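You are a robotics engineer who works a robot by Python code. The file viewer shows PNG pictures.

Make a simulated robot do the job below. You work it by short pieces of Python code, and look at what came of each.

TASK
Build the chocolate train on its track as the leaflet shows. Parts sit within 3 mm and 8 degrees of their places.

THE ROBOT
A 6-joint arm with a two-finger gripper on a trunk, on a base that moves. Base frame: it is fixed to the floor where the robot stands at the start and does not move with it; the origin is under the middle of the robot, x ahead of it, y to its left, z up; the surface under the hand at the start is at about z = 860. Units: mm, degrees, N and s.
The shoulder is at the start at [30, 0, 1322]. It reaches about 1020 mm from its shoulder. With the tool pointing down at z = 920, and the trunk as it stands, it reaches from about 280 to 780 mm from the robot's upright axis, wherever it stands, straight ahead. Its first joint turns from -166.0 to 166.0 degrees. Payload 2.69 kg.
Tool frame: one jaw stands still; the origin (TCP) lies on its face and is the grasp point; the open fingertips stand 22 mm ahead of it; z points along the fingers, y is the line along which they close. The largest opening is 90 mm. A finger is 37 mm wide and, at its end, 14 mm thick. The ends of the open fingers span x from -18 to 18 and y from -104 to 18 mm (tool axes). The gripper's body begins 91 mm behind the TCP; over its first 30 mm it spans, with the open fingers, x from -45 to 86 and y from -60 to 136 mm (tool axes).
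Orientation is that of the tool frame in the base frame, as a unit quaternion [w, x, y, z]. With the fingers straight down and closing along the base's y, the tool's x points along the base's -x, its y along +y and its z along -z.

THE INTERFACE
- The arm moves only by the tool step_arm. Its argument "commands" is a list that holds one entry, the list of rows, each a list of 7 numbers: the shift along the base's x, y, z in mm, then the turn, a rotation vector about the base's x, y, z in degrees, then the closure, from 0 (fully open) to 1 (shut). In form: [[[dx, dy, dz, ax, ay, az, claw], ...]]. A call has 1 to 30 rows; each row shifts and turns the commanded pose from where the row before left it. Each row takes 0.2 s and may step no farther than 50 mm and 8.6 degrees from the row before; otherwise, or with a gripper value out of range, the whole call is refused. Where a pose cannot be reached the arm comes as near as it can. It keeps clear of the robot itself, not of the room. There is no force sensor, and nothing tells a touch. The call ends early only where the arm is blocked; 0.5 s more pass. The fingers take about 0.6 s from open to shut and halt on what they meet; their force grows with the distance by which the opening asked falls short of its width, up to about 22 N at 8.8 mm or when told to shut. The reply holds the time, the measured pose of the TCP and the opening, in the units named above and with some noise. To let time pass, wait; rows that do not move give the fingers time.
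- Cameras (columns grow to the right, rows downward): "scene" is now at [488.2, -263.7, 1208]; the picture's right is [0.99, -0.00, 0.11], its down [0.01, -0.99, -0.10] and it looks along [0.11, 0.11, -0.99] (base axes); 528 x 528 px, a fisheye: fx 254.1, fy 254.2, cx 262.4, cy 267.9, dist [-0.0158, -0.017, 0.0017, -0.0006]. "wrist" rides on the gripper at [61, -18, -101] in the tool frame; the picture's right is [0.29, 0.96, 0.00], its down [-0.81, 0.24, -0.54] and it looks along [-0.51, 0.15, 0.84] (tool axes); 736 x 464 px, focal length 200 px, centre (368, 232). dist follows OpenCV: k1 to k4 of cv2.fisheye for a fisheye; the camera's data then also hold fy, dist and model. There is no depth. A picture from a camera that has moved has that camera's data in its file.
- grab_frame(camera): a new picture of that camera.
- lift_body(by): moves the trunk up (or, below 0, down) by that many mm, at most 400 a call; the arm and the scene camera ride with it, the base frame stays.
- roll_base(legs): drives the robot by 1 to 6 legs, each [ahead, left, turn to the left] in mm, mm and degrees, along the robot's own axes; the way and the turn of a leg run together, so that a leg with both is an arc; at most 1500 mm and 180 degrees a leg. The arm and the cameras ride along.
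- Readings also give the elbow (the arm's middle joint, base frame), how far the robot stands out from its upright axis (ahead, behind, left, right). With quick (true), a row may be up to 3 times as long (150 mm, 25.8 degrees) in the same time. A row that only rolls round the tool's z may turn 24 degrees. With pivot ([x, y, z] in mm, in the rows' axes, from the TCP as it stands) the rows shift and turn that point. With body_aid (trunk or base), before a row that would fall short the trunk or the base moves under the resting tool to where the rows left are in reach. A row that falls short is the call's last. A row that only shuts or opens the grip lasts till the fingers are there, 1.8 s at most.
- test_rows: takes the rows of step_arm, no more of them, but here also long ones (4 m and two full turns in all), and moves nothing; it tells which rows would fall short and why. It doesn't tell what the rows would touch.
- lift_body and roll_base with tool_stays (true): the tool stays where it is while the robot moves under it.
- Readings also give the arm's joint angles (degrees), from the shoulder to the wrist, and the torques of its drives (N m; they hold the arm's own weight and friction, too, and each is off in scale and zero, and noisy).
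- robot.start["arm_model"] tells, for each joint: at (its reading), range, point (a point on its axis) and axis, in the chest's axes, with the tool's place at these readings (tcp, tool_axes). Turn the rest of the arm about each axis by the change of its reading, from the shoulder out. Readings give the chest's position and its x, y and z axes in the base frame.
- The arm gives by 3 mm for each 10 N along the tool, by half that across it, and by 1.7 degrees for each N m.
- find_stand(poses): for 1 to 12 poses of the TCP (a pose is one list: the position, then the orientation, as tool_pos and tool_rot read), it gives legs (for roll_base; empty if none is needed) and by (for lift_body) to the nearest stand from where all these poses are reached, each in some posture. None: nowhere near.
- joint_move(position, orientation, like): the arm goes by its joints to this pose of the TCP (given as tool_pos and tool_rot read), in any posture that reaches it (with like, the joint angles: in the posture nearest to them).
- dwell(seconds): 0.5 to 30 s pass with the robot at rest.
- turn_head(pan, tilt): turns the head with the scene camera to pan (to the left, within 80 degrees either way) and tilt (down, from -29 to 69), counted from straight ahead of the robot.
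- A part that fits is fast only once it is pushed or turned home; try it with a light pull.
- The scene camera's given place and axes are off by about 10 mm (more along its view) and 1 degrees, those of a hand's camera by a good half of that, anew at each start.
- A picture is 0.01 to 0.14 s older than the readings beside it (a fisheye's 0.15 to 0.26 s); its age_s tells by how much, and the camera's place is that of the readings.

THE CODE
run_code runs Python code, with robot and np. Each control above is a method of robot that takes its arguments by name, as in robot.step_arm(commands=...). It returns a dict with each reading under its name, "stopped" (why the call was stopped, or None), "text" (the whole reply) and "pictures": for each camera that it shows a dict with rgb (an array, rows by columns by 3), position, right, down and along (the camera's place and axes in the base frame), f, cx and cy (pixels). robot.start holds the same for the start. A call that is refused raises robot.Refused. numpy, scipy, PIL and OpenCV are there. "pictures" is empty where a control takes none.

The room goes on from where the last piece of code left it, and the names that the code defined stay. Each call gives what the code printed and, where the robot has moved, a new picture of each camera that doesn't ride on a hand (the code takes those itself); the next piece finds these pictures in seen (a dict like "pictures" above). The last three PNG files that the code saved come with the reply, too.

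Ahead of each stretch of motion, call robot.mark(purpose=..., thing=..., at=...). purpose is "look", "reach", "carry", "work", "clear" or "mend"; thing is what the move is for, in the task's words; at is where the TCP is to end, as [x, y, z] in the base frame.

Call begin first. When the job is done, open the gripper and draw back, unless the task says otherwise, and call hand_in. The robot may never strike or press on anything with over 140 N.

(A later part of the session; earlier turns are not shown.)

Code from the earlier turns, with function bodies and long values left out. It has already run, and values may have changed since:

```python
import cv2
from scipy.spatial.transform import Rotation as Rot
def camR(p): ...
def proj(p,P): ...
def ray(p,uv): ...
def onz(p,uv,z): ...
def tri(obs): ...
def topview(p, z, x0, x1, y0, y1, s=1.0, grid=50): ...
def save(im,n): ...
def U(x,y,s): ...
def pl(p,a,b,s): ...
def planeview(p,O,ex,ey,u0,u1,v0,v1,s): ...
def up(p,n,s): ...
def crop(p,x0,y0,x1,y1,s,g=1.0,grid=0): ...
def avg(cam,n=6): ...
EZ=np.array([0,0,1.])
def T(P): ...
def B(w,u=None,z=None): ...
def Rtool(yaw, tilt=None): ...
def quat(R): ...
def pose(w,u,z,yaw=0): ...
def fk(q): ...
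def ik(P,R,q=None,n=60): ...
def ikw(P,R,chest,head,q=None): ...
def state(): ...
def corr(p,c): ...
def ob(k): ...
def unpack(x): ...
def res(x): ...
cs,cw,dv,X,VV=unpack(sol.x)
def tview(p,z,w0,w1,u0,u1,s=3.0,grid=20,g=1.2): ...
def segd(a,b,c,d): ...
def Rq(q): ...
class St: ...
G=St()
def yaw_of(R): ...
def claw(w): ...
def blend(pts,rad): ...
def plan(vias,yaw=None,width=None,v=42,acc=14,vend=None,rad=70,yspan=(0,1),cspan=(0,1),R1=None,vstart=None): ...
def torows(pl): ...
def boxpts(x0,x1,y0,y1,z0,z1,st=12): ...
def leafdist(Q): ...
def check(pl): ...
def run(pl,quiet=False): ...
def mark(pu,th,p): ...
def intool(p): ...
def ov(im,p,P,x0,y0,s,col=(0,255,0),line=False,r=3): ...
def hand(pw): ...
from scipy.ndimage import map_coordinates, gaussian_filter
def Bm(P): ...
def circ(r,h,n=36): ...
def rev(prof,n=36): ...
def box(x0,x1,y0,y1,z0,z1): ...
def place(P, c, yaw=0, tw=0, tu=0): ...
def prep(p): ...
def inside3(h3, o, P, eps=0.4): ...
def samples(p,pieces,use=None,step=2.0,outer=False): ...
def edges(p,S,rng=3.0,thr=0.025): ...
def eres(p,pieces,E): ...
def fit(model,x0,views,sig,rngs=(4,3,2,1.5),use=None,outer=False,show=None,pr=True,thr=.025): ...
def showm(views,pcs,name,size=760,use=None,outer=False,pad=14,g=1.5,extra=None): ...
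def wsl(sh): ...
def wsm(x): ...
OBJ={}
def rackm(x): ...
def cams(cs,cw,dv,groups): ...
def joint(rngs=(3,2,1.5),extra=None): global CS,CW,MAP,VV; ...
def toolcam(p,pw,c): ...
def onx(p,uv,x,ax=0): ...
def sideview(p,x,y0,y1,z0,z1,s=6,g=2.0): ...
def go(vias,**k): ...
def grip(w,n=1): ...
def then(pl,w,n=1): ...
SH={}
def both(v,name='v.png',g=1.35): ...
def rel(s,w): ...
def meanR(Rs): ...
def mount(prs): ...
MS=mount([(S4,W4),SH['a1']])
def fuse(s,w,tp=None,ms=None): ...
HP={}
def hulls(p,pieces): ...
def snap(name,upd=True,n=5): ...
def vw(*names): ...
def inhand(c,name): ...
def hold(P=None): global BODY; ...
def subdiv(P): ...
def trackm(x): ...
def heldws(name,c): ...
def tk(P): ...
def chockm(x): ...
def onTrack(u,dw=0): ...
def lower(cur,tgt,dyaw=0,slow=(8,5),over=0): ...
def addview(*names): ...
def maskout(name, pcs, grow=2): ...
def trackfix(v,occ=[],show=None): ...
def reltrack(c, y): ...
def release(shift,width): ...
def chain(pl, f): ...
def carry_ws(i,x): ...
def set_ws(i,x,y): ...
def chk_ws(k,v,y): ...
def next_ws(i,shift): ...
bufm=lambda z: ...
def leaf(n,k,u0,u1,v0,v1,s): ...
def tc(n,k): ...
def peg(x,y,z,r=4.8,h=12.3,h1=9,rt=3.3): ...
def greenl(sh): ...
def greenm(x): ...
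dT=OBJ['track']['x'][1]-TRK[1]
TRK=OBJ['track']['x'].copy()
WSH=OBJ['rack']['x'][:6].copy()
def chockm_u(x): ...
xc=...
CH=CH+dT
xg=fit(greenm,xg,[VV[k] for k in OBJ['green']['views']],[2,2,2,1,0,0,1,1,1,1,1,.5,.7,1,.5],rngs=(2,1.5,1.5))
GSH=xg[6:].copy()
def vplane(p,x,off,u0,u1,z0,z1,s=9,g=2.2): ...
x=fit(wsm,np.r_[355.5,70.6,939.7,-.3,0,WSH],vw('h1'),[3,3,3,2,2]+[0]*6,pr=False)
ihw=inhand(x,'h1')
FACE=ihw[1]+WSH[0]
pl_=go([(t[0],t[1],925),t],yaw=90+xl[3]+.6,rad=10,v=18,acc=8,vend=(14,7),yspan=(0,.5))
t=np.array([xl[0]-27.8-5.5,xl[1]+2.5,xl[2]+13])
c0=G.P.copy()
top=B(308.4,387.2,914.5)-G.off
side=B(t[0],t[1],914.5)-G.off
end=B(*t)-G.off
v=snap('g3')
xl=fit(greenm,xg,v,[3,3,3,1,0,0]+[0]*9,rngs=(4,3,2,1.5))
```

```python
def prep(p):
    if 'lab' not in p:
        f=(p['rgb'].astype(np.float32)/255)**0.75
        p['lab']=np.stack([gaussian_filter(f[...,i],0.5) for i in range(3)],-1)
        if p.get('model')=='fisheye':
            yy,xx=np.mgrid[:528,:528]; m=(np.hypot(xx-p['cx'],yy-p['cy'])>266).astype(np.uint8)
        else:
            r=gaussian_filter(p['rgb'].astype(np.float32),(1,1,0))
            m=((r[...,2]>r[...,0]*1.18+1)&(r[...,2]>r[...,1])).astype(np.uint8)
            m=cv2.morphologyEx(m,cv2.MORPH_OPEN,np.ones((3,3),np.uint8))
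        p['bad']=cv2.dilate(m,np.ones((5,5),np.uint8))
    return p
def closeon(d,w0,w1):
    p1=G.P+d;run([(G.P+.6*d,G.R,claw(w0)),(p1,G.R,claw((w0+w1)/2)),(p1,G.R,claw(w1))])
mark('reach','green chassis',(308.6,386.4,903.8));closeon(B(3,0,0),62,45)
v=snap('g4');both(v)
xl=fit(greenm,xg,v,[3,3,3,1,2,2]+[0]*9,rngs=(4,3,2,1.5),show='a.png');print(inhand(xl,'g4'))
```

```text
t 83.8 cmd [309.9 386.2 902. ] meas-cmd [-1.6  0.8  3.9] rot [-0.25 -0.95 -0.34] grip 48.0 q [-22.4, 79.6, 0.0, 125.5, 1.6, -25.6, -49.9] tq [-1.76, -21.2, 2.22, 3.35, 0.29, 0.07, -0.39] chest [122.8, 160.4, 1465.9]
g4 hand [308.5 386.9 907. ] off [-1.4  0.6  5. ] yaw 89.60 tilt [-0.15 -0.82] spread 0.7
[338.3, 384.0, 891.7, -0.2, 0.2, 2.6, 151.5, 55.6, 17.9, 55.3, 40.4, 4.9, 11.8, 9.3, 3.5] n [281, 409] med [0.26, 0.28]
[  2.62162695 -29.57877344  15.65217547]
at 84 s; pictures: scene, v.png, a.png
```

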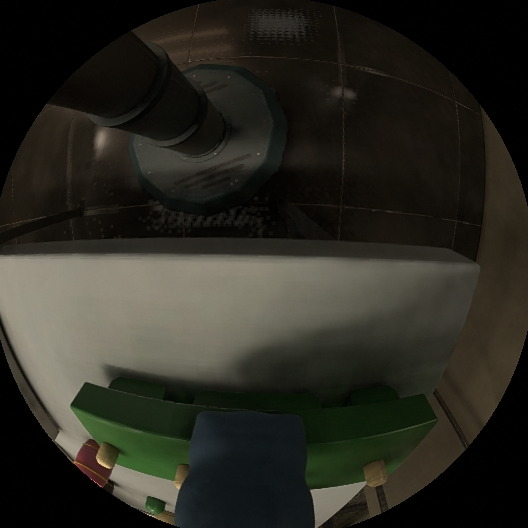

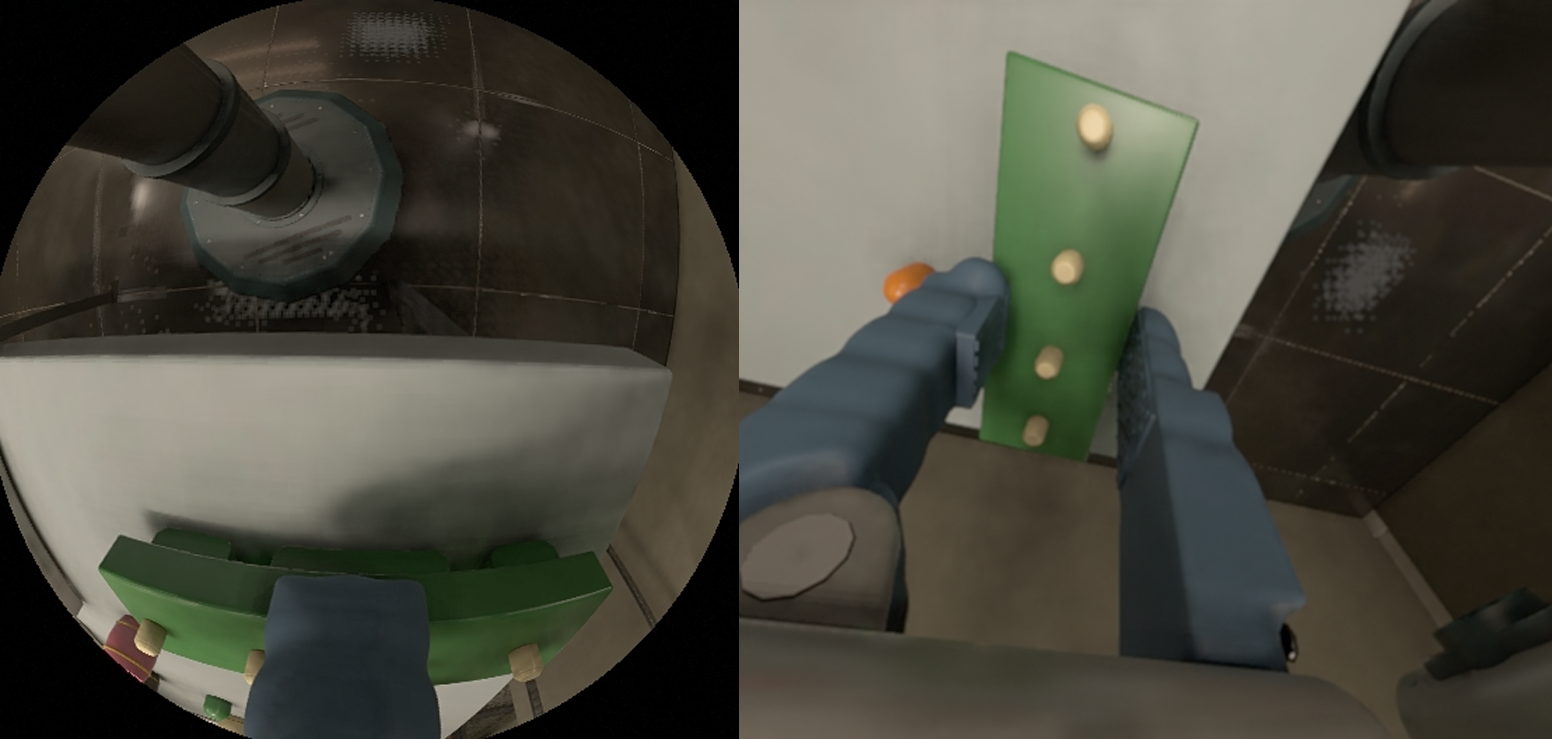

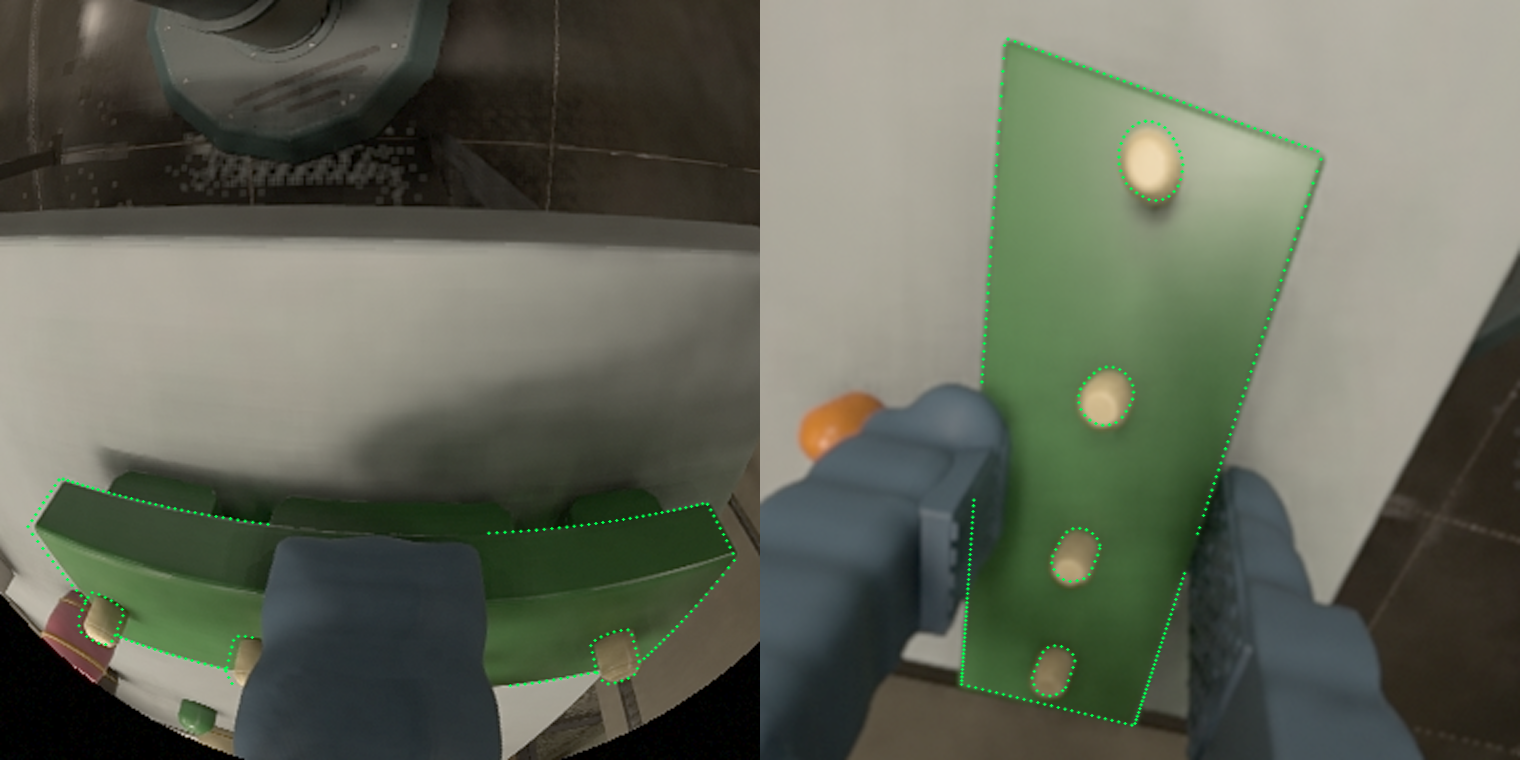

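```python
mark('mend','green chassis',(308,386.4,897))
p0=G.P.copy();p1=p0+B(-2,0,0);p2=p1+B(0,0,-6.5)
run([(p0,G.R,claw(65)),(p1,G.R,claw(65)),((p1+p2)/2,G.R,claw(65)),(p2,G.R,claw(65))])
v=snap('g5');xl=fit(greenm,xg,v,[3,3,3,1,1,1]+[0]*9,rngs=(4,3,2,1.5));ih=inhand(xl,'g5');print(ih)
assert 5<ih[2]<8.6 and -35<ih[1]<-27.5
closeon(B(max(0,-ih[1]-29),0,0),60,46)
v=snap('g6');both(v)
xl=fit(greenm,xl,v,[3,3,3,1,3,3]+[0]*9,rngs=(4,3,2,1.5),show='a.png');print(inhand(xl,'g6'))
```

```text
t 85.5 cmd [307.9 386.2 895.5] meas-cmd [-0.1  1.6  5.4] rot [-0.04 -1.24 -0.34] grip 66.4 q [-22.7, 80.4, 0.0, 125.1, 2.0, -26.5, -49.9] tq [-1.78, -18.99, 2.24, 5.0, 0.31, 1.02, -0.41] chest [123.1, 160.6, 1466.0]
g5 hand [307.6 387.3 901.6] off [-0.3  1.   6.1] yaw 89.60 tilt [ 0.01 -1.25] spread 0.9
[338.6, 383.9, 891.9, 0.1, 0.4, -2.1, 151.5, 55.6, 17.9, 55.3, 40.4, 4.9, 11.8, 9.3, 3.5] n [126, 120] med [0.1, 0.08]
[  3.17810976 -30.75716853  10.35834441]
Traceback (most recent call last):
  File "code46", line 6, in <module>
    assert 5<ih[2]<8.6 and -35<ih[1]<-27.5
           ^^^^^^^^^^^^^^^^^^^^^^^^^^^^^^^
AssertionError
at 86 s; pictures: scene
```

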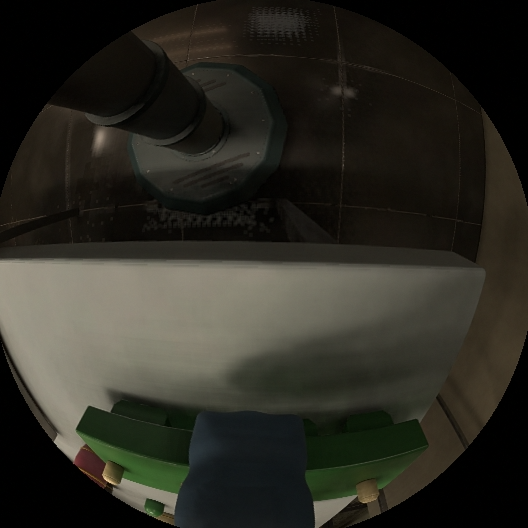

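```python
both(v);save(np.hstack([crop(vw('g5')[1],200,110,400,310,3.8,1.6),crop(vw('g4')[1],200,110,400,310,3.8,1.6)]),'a.png')
def lampl(sh): r,h1,h=sh;a=np.linspace(0,np.pi/2,7)[:-1];return [rev([(r,0)]+[(r*np.cos(t),h1+(h-h1)*np.sin(t)) for t in a]+[(.5,h)],24)]
lampm=lambda x:[place(P,x[:3]) for P in lampl(x[3:])]
lv=[vw('b1')[1],vw('b2')[1],vw('h1')[1],vw('2')[0],vw('2')[1]]
xlamp=fit(lampm,[404,393,860.4,8,15,23],lv,[6,6,0,2,4,4],rngs=(5,3,2,1.5))
showm([lv[0],vw('g4')[1],vw('g5')[1],vw('g1')[1]],lampm(xlamp),'b.png',pad=30)
```

```text
[406.4, 393.2, 860.4, 7.8, 13.0, 22.9] n [32, 39, 34, 14, 16] med [0.15, 0.05, 0.2, 0.17, 0.22]
at 86 s; pictures: v.png, a.png, b.png
```

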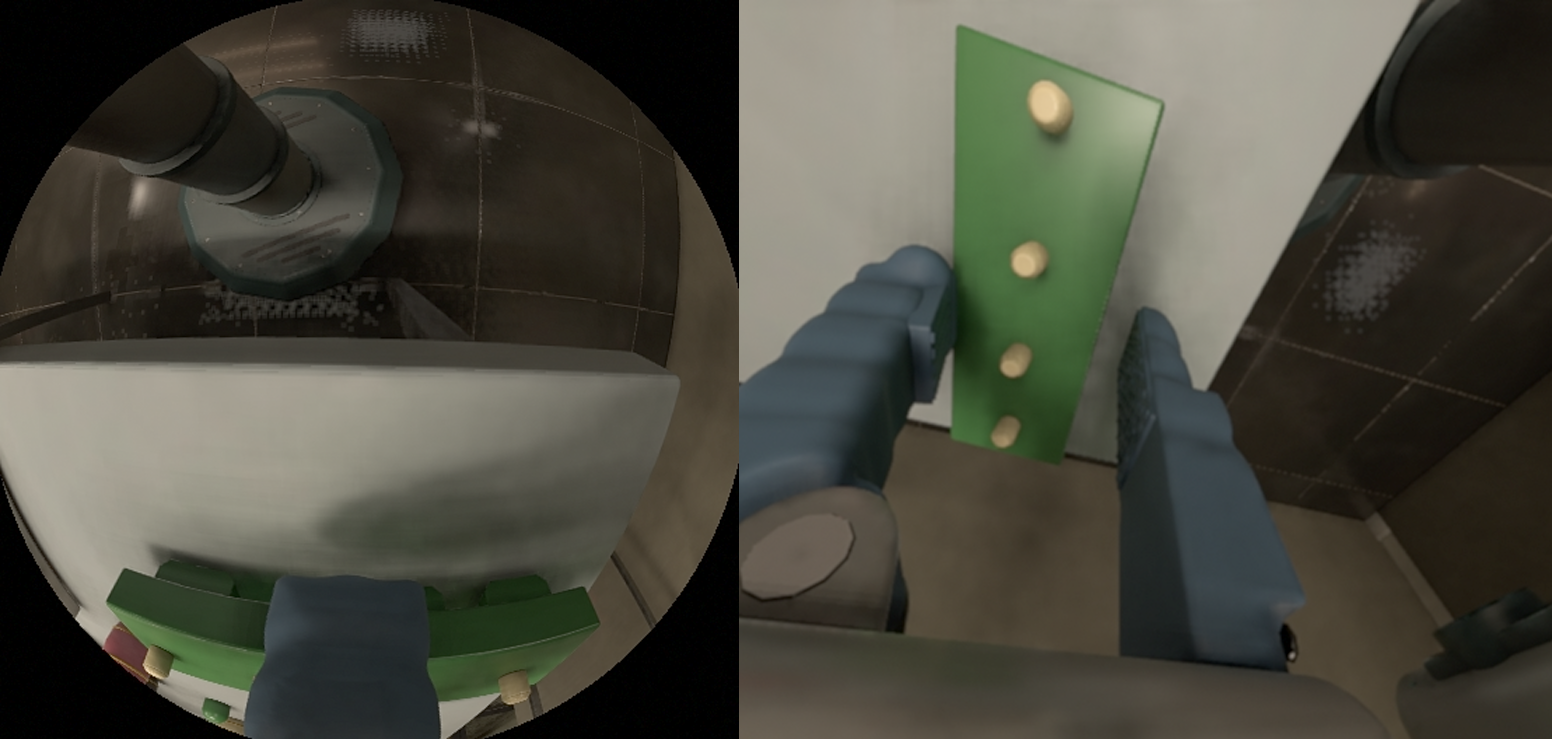

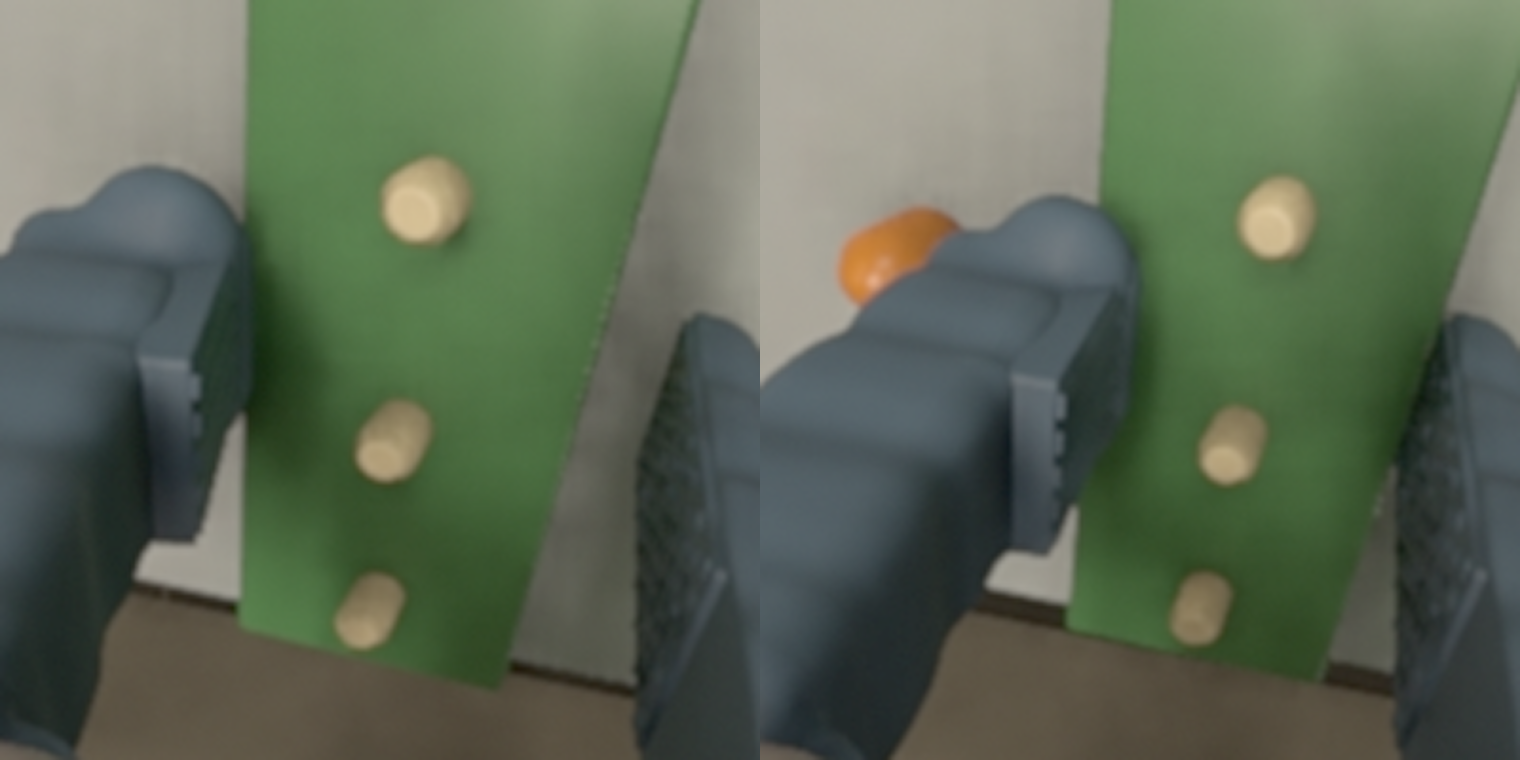

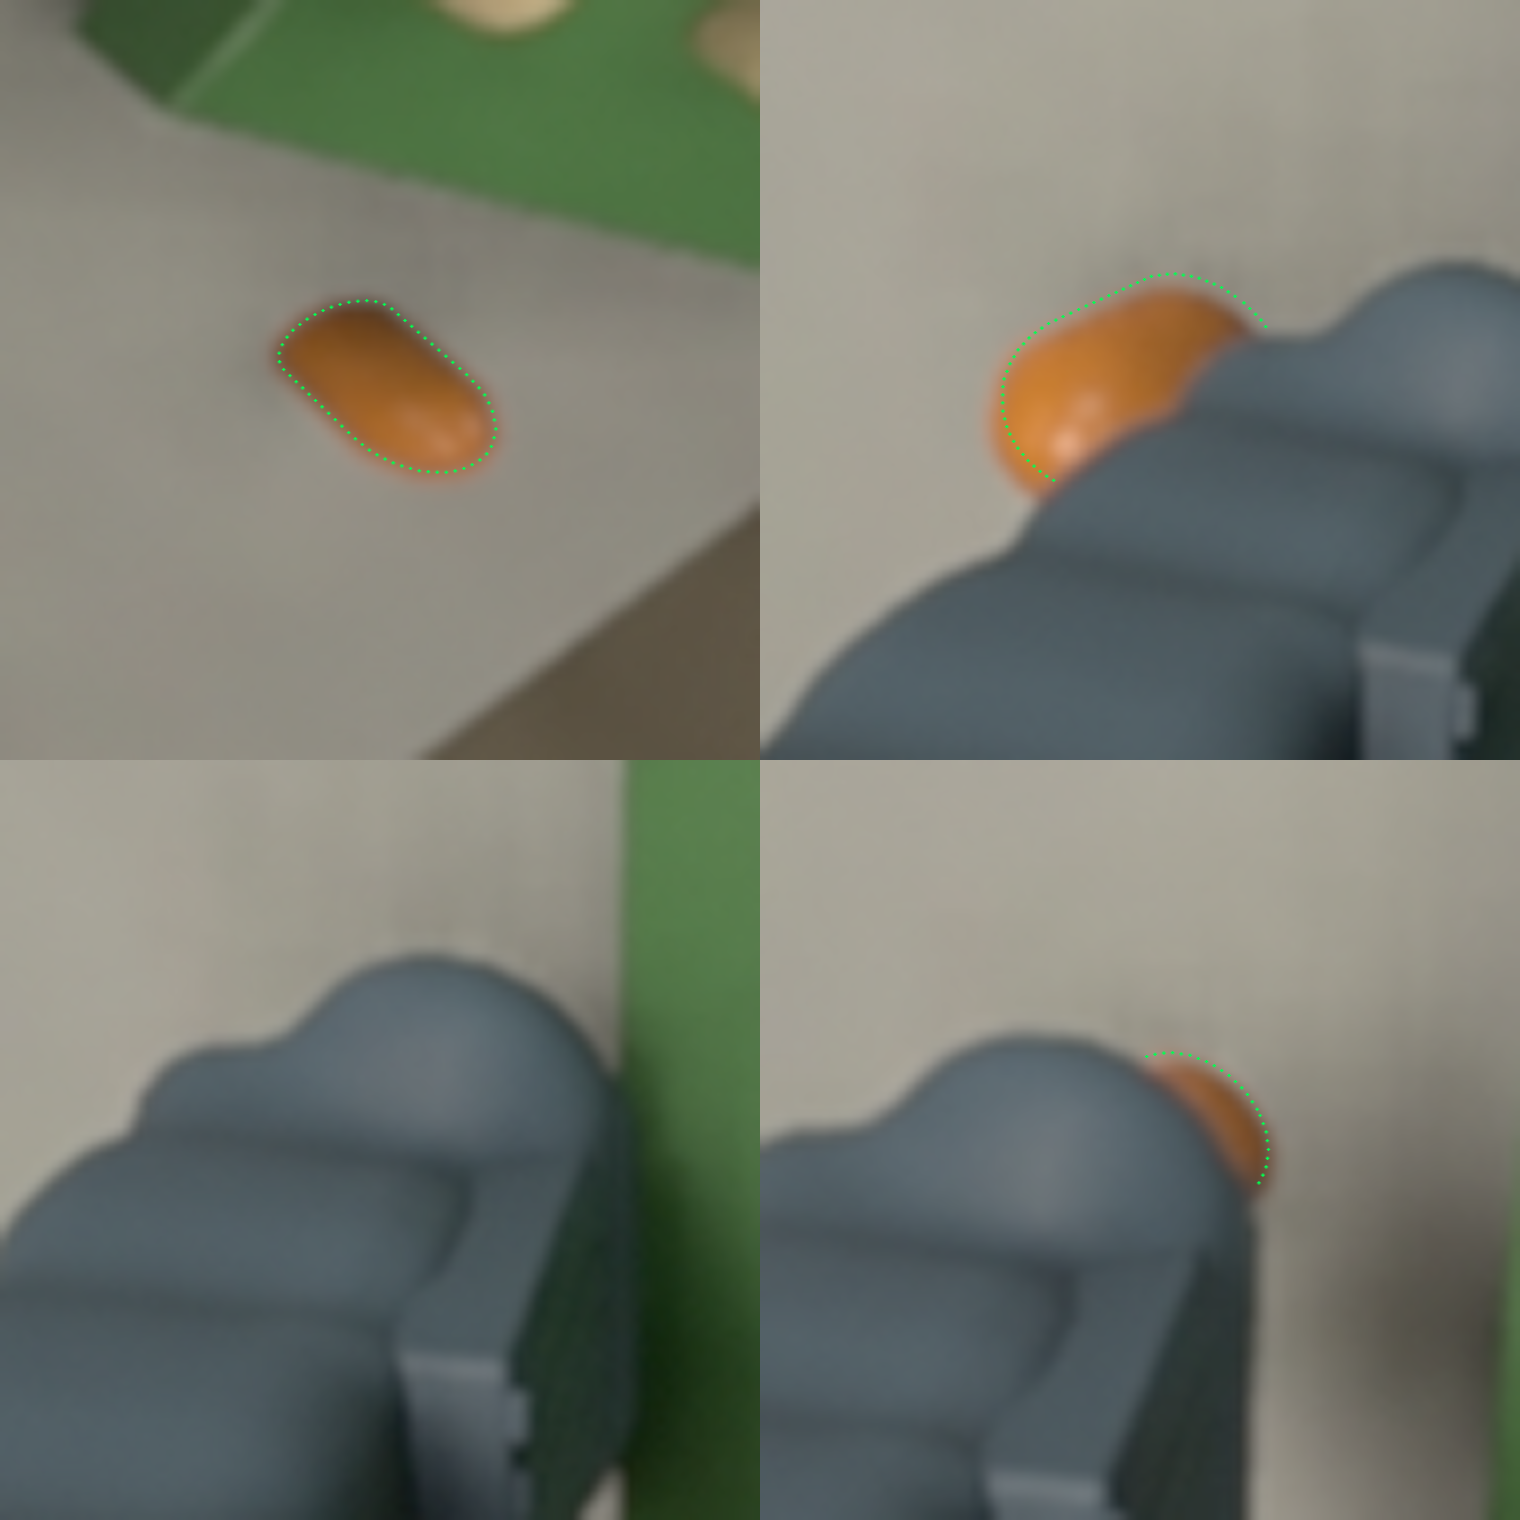

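```python
v=vw('g5')
x5=fit(greenm,np.r_[349,384,892,-1,0,5,GSH],v,[9,5,5,3,2,9]+[0]*9,rngs=(10,7,5,3,2,1.5),show='a.png')
x4=fit(greenm,np.r_[339,384,892,-.5,0,4,GSH],vw('g4'),[9,5,5,3,2,9]+[0]*9,rngs=(7,5,3,2,1.5))
def edges_in_hand(x,n):
    P,R=HP[n];C=place(np.array([[-27.8,3,0],[27.8,3,0],[27.8,3,-17.9],[-27.8,3,-17.9],[23.9,3,-29.8],[-23.9,3,-29.8]]),x[:3],x[3],x[4],x[5]);print(n,((C-P)@R)[:,1:].round(1).tolist(),'z',C[:,2].round(1))
edges_in_hand(x4,'g4');edges_in_hand(x5,'g5')
save(np.hstack([sideview(tc('g4',1),12,-95,20,-40,40,6.5,2.0),sideview(tc('g5',1),12,-95,20,-40,40,6.5,2.0)]),'b.png')
```

```text
[349.6, 383.9, 891.6, -0.5, 0.4, 2.9, 151.5, 55.6, 17.9, 55.3, 40.4, 4.9, 11.8, 9.3, 3.5] n [238, 476] med [0.29, 0.21]
[338.5, 385.0, 891.5, -0.2, 0.2, 2.5, 151.5, 55.6, 17.9, 55.3, 40.4, 4.9, 11.8, 9.3, 3.5] n [337, 397] med [0.24, 0.14]
g4 [[-2.0, 14.3], [-57.5, 17.5], [-56.5, 35.4], [-1.0, 32.2], [-51.9, 47.0], [-4.2, 44.3]] z [892.7 890.3 872.4 874.8 860.7 862.8]
g5 [[-14.0, 8.9], [-69.5, 12.9], [-68.2, 30.8], [-12.8, 26.8], [-63.5, 42.4], [-15.8, 38.9]] z [893.  890.2 872.3 875.1 860.7 863. ]
at 86 s; pictures: a.png, b.png
```

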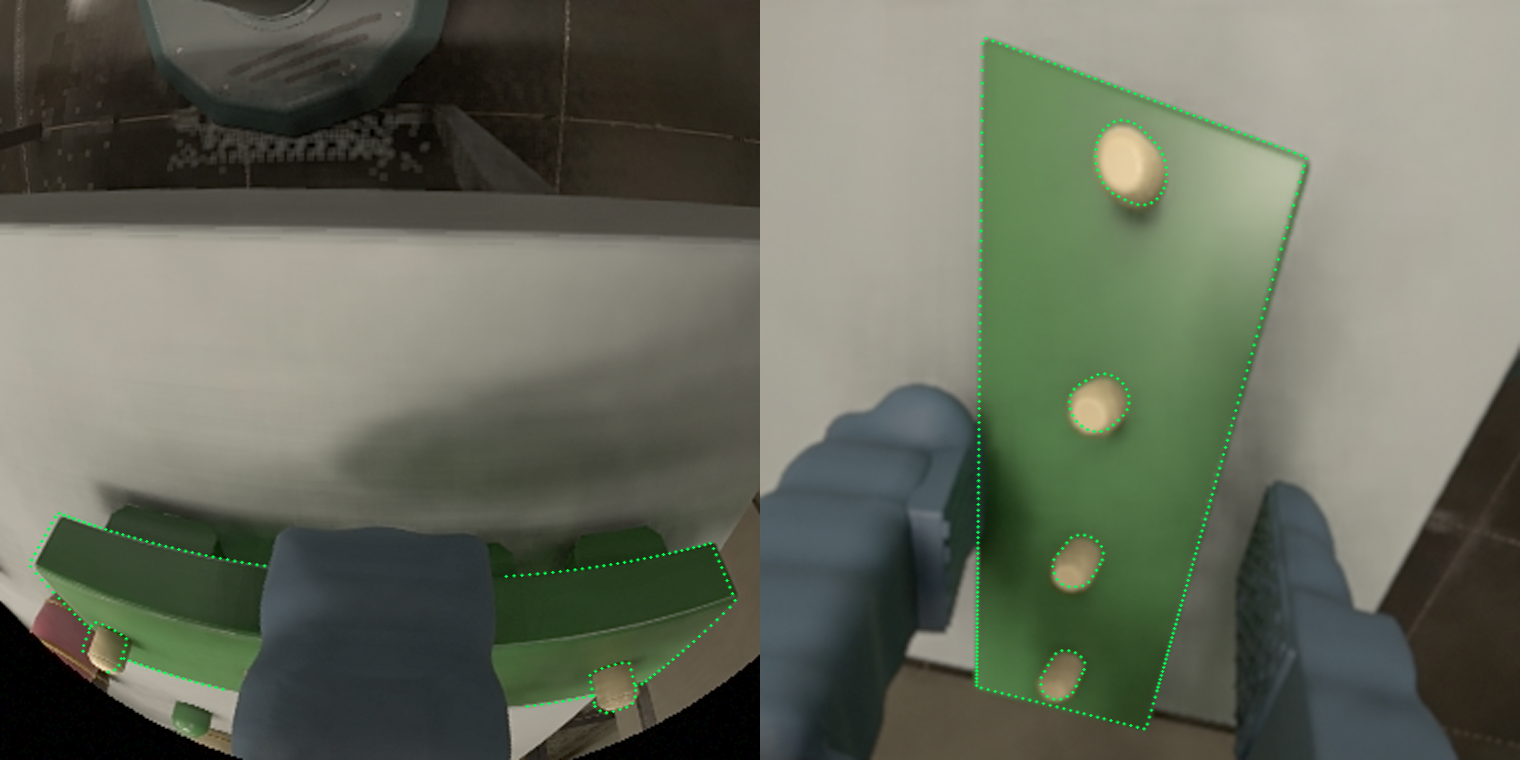

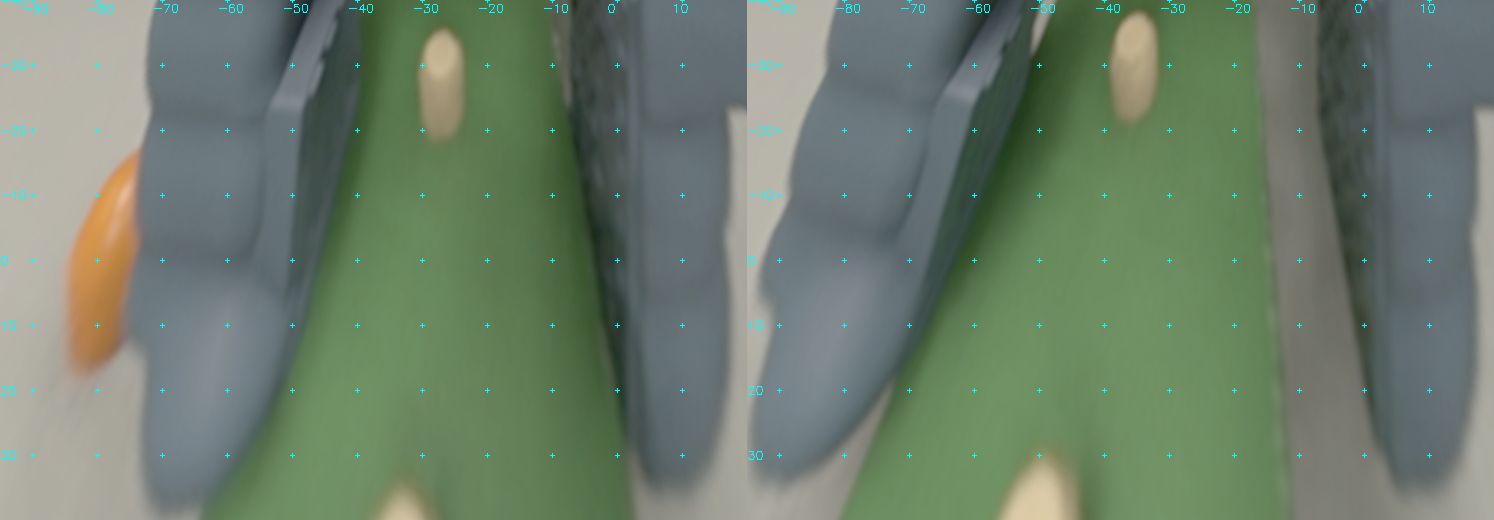

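```python
mark('mend','green chassis',(306.5,386.5,908))
p0=G.P.copy()
run([(p0+B(-.5,0,1.5),G.R,claw(61)),(p0+B(-1,0,3),G.R,claw(56)),(p0+B(-1,0,3),G.R,claw(56)),(p0+B(-1,0,7),G.R,claw(56)),(p0+B(-1,0,11),G.R,claw(56))])
v=snap('g6');both(v)
x6=fit(greenm,np.r_[339,384,890.5,-.5,0,0,GSH],v,[9,5,5,3,2,9]+[0]*9,rngs=(12,9,7,5,3,2,1.5),show='a.png');edges_in_hand(x6,'g6')
```

```text
t 87.0 cmd [306.9 386.2 906.5] meas-cmd [-2.8  0.2  1.3] rot [-0.12  0.23 -0.34] grip 55.4 q [-22.2, 79.3, 0.0, 125.9, -0.1, -25.1, -48.6] tq [-0.9, -23.58, 2.1, 4.69, 0.18, 0.27, -0.41] chest [123.7, 160.1, 1466.8]
g6 hand [304.7 387.  908.6] off [-2.2  0.8  2.1] yaw 89.67 tilt [-0.05  0.14] spread 0.9
[338.2, 384.9, 890.4, -0.6, 0.1, 0.3, 151.5, 55.6, 17.9, 55.3, 40.4, 4.9, 11.8, 9.3, 3.5] n [322, 418] med [0.21, 0.19]
g6 [[-5.8, 18.0], [-61.4, 18.2], [-61.3, 36.1], [-5.7, 35.9], [-57.4, 48.0], [-9.6, 47.9]] z [890.5 890.2 872.3 872.6 860.4 860.7]
at 87 s; pictures: scene, v.png, a.png
```

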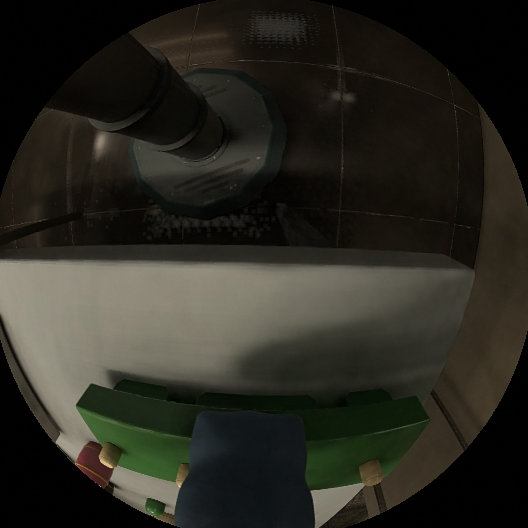

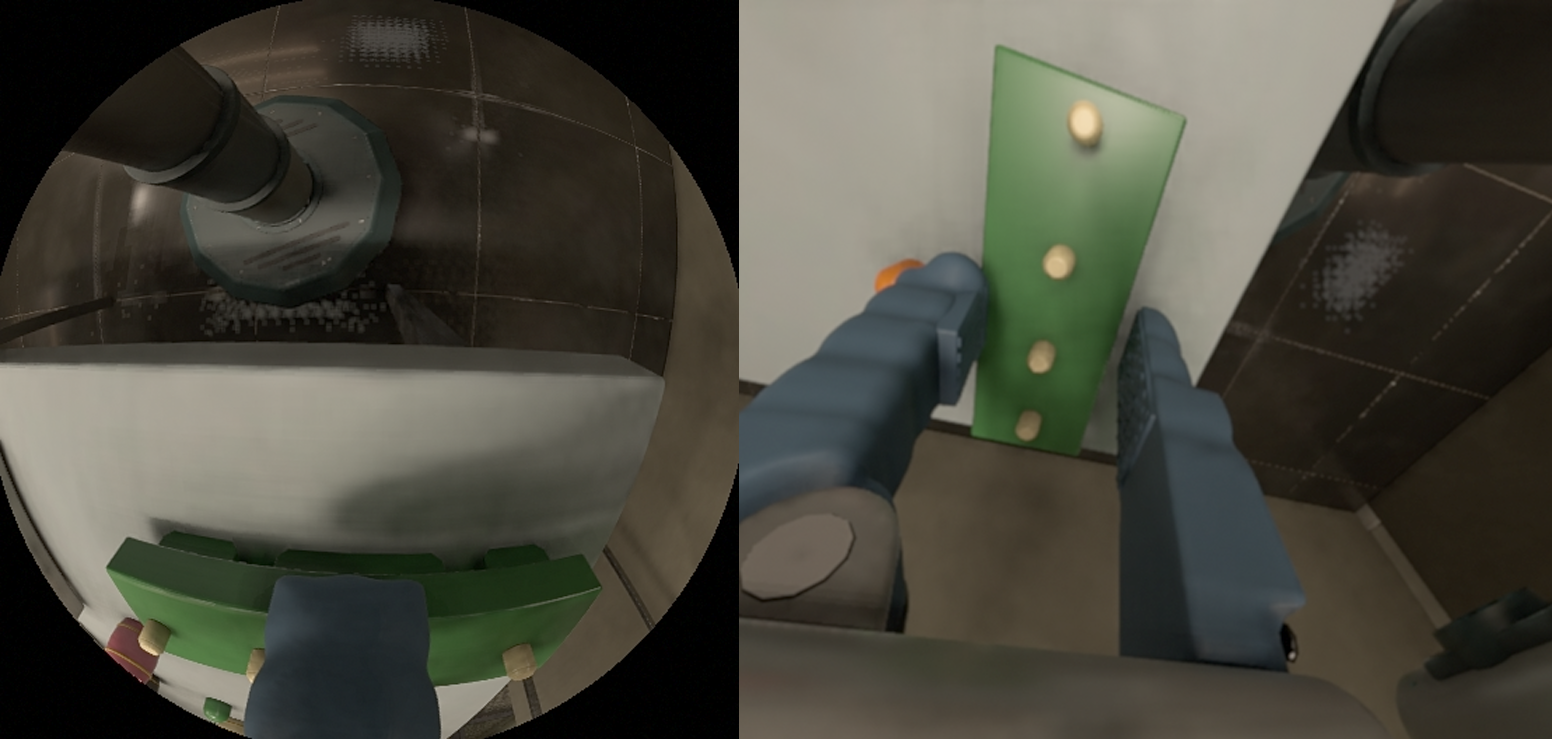

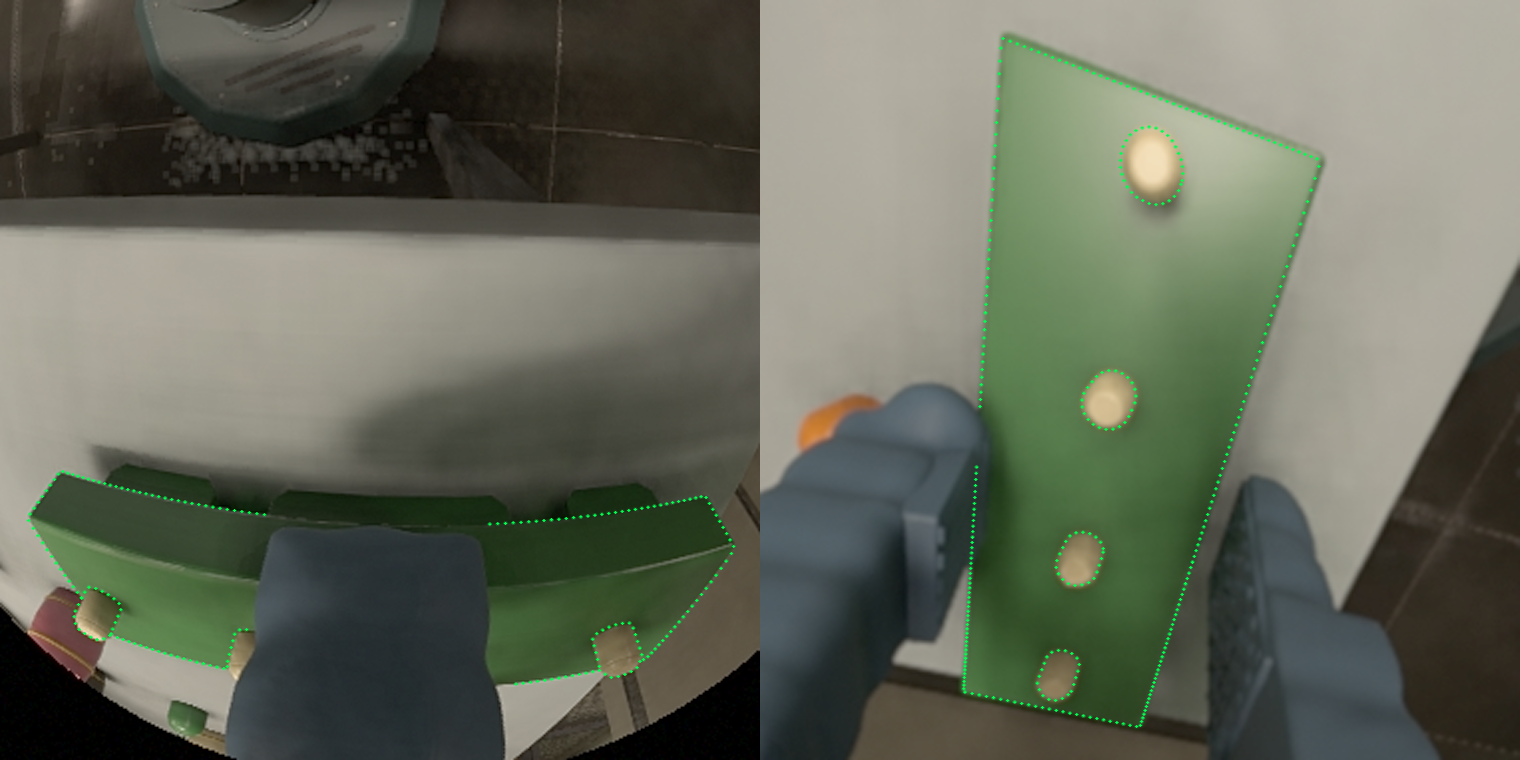

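```python
mark('mend','green chassis',(309,387,898.7))
p0=G.P.copy()
run([(p0+B(.7,0,1),G.R,claw(66)),(p0+B(1.5,0,1),G.R,claw(66)),(p0+B(1.5,0,-4.5),G.R,claw(66)),(p0+B(1.5,0,-10),G.R,claw(66))])
v=snap('g7');x7=fit(greenm,x6,v,[5,5,5,3,2,5]+[0]*9,rngs=(7,5,3,2,1.5));edges_in_hand(x7,'g7');ih=inhand(x7,'g7')
assert 6<ih[2]<9.6 and -35<ih[1]<-29
mark('reach','green chassis',(309,387,898.7));closeon(B(max(0,-ih[1]-29.3),0,0),60,48)
v=snap('g8');both(v)
x8=fit(greenm,x7,v,[5,5,5,3,2,5]+[0]*9,rngs=(7,5,3,2,1.5),show='a.png');edges_in_hand(x8,'g8')
```

```text
t 88.1 cmd [308.4 386.2 896.5] meas-cmd [-0.6 -0.1 -0.5] rot [-0.21  0.29 -0.34] grip 65.6 q [-22.2, 80.7, 0.0, 124.2, -0.1, -24.7, -48.6] tq [-1.78, -24.41, 2.4, 5.32, 0.34, 0.18, -0.44] chest [123.8, 160.2, 1466.8]
g7 hand [307.4 387.5 897.7] off [-1.   1.2  1.2] yaw 89.64 tilt [-0.11  0.29] spread 1.5
[339.4, 384.4, 887.6, -0.5, 0.3, -2.9, 151.5, 55.6, 17.9, 55.3, 40.4, 4.9, 11.8, 9.3, 3.5] n [217, 427] med [0.34, 0.14]
g7 [[-4.3, 11.5], [-59.8, 8.4], [-60.8, 26.2], [-5.3, 29.4], [-57.6, 38.3], [-9.9, 41.0]] z [886.2 889.  871.1 868.3 859.1 856.6]
Traceback (most recent call last):
  File "code50", line 6, in <module>
    assert 6<ih[2]<9.6 and -35<ih[1]<-29
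           ^^^^^^^^^^^^^^^^^^^^^^^^^^^^^
AssertionError
at 88 s; pictures: scene
```

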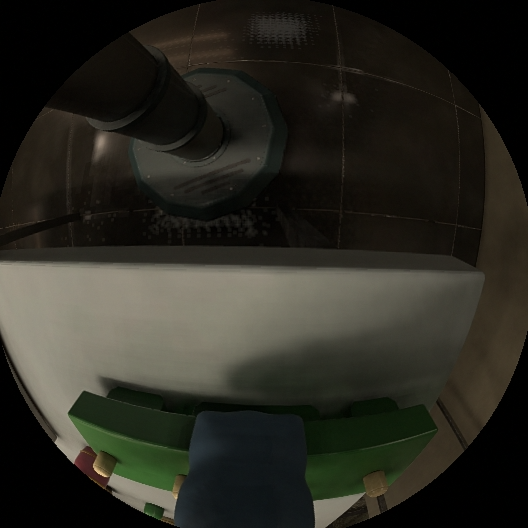

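```python
x7=fit(greenm,np.r_[338,384.5,890.2,-.6,0,0,GSH],v,[3,3,1,1,0,0]+[0]*9,rngs=(3,2,1.5),show='a.png');edges_in_hand(x7,'g7')
for k in (0,1): fit(greenm,np.r_[338,384.5,890.2,-.6,0,0,GSH],v[k:k+1],[3,3,3,1,0,0]+[0]*9,rngs=(4,3,2,1.5))
```

```text
[339.1, 384.6, 889.7, -0.7, 0.0, 0.0, 151.5, 55.6, 17.9, 55.3, 40.4, 4.9, 11.8, 9.3, 3.5] n [63, 456] med [0.48, 0.14]
g7 [[-4.0, 8.0], [-59.6, 7.7], [-59.7, 25.6], [-4.1, 25.9], [-55.8, 37.5], [-8.0, 37.8]] z [889.7 889.7 871.8 871.8 859.9 859.9]
[339.8, 385.6, 886.5, -0.7, 0.0, 0.0, 151.5, 55.6, 17.9, 55.3, 40.4, 4.9, 11.8, 9.3, 3.5] n [331] med [0.15]
[338.9, 383.8, 890.3, -0.7, 0.0, 0.0, 151.5, 55.6, 17.9, 55.3, 40.4, 4.9, 11.8, 9.3, 3.5] n [476] med [0.13]
at 88 s; pictures: a.png
```

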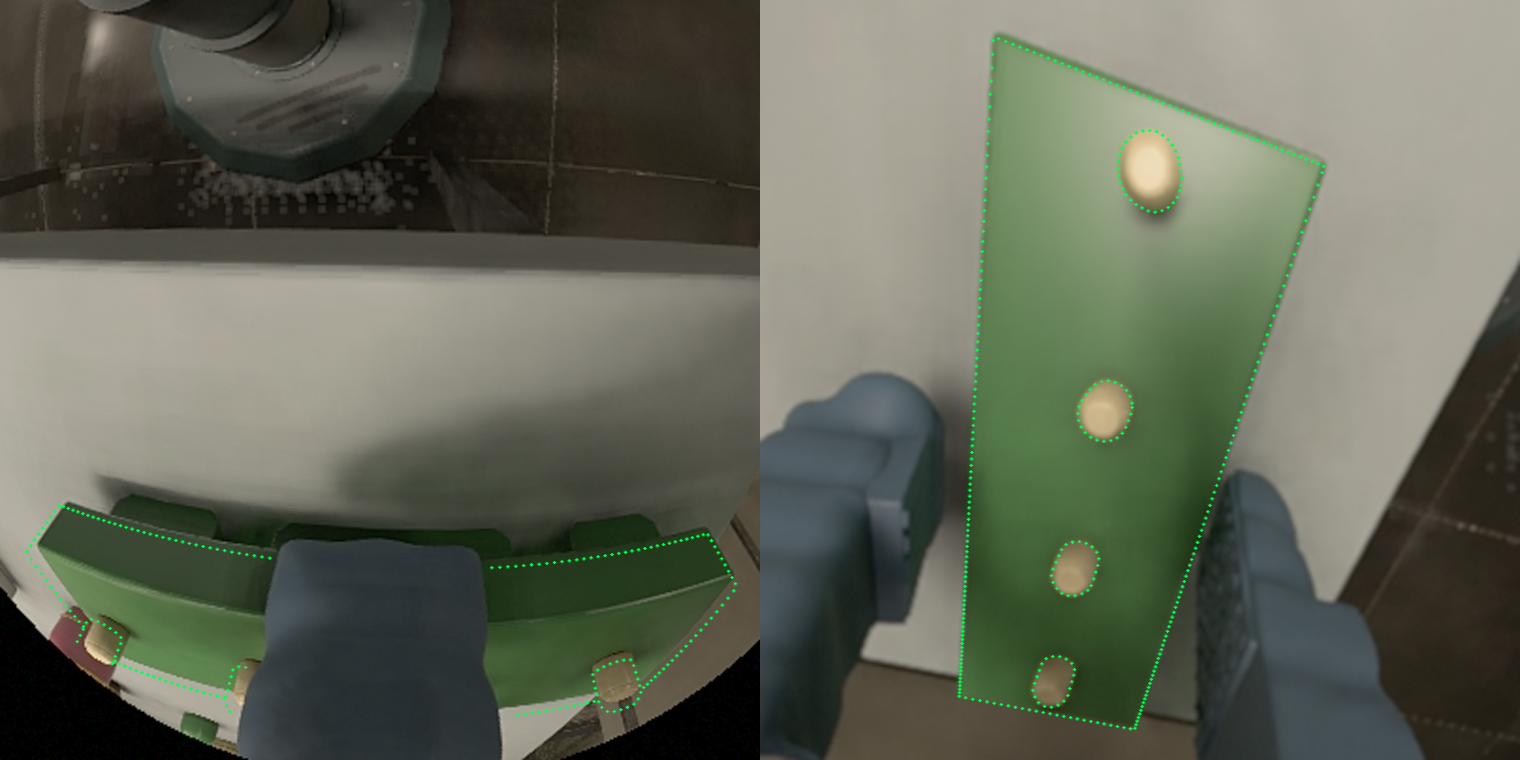

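```python
r=robot.dwell(seconds=0.5);G.r=r;print(r['text'])
s_=robot.grab_frame(camera='scene')['pictures']['scene'];w_=robot.grab_frame(camera='wrist')['pictures']['wrist'];print(s_['age_s'],rel(s_,w_),MS[0])
v=snap('g7')
for k in (0,1): fit(greenm,np.r_[338,384.5,890.2,-.6,0,0,GSH],v[k:k+1],[3,3,3,1,0,0]+[0]*9,rngs=(4,3,2,1.5))
save(np.vstack([np.hstack([crop(SH[n][0],170,390,330,450,4.7,2.2) for n in ns]) for ns in (('4','b1'),('h2','h4'),('d4','g1'),('g6','g7'))]),'a.png')
```

```text
clock: 88.6
tool_pos: [416.7, 264.8, 896.4]
tool_rot: [-0.003, -0.578, 0.816, 0.001]
grip_width: 65.6
joint angles: [-22.2, 80.6, 0.0, 124.2, -0.1, -24.7, -48.6]
joint torques: [-1.62, -24.41, 2.26, 4.92, 0.27, 0.2, -0.47]
elbow: [525.2, 311.7, 1494.1]
trunk travel left (down, up): [-535.0, 5.0]
robot x, y, heading: [118.6, 157.5, -0.3]
stands out: [494.0, 270.0, 270.0, 270.0]
chest position: [123.8, 160.1, 1466.9]
chest axes: [[1.0, -0.0034, -0.0029], [0.0034, 1.0, -0.001], [0.0029, 0.001, 1.0]]
head pan, tilt: [0.0, 18.1]
0.168 (array([  0.46,  82.36, -55.26]), array([  -0.06,   28.39, -177.64])) [  0.5237972   80.46984847 -54.76279781]
g7 hand [307.4 387.4 898.1] off [-1.   1.2  1.6] yaw 89.64 tilt [-0.08  0.27] spread 1.5
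[340.2, 384.9, 889.4, -0.9, 0.0, 0.0, 151.5, 55.6, 17.9, 55.3, 40.4, 4.9, 11.8, 9.3, 3.5] n [323] med [0.16]
[339.3, 384.4, 890.5, -0.7, 0.0, 0.0, 151.5, 55.6, 17.9, 55.3, 40.4, 4.9, 11.8, 9.3, 3.5] n [465] med [0.14]
at 89 s; pictures: scene, a.png
```

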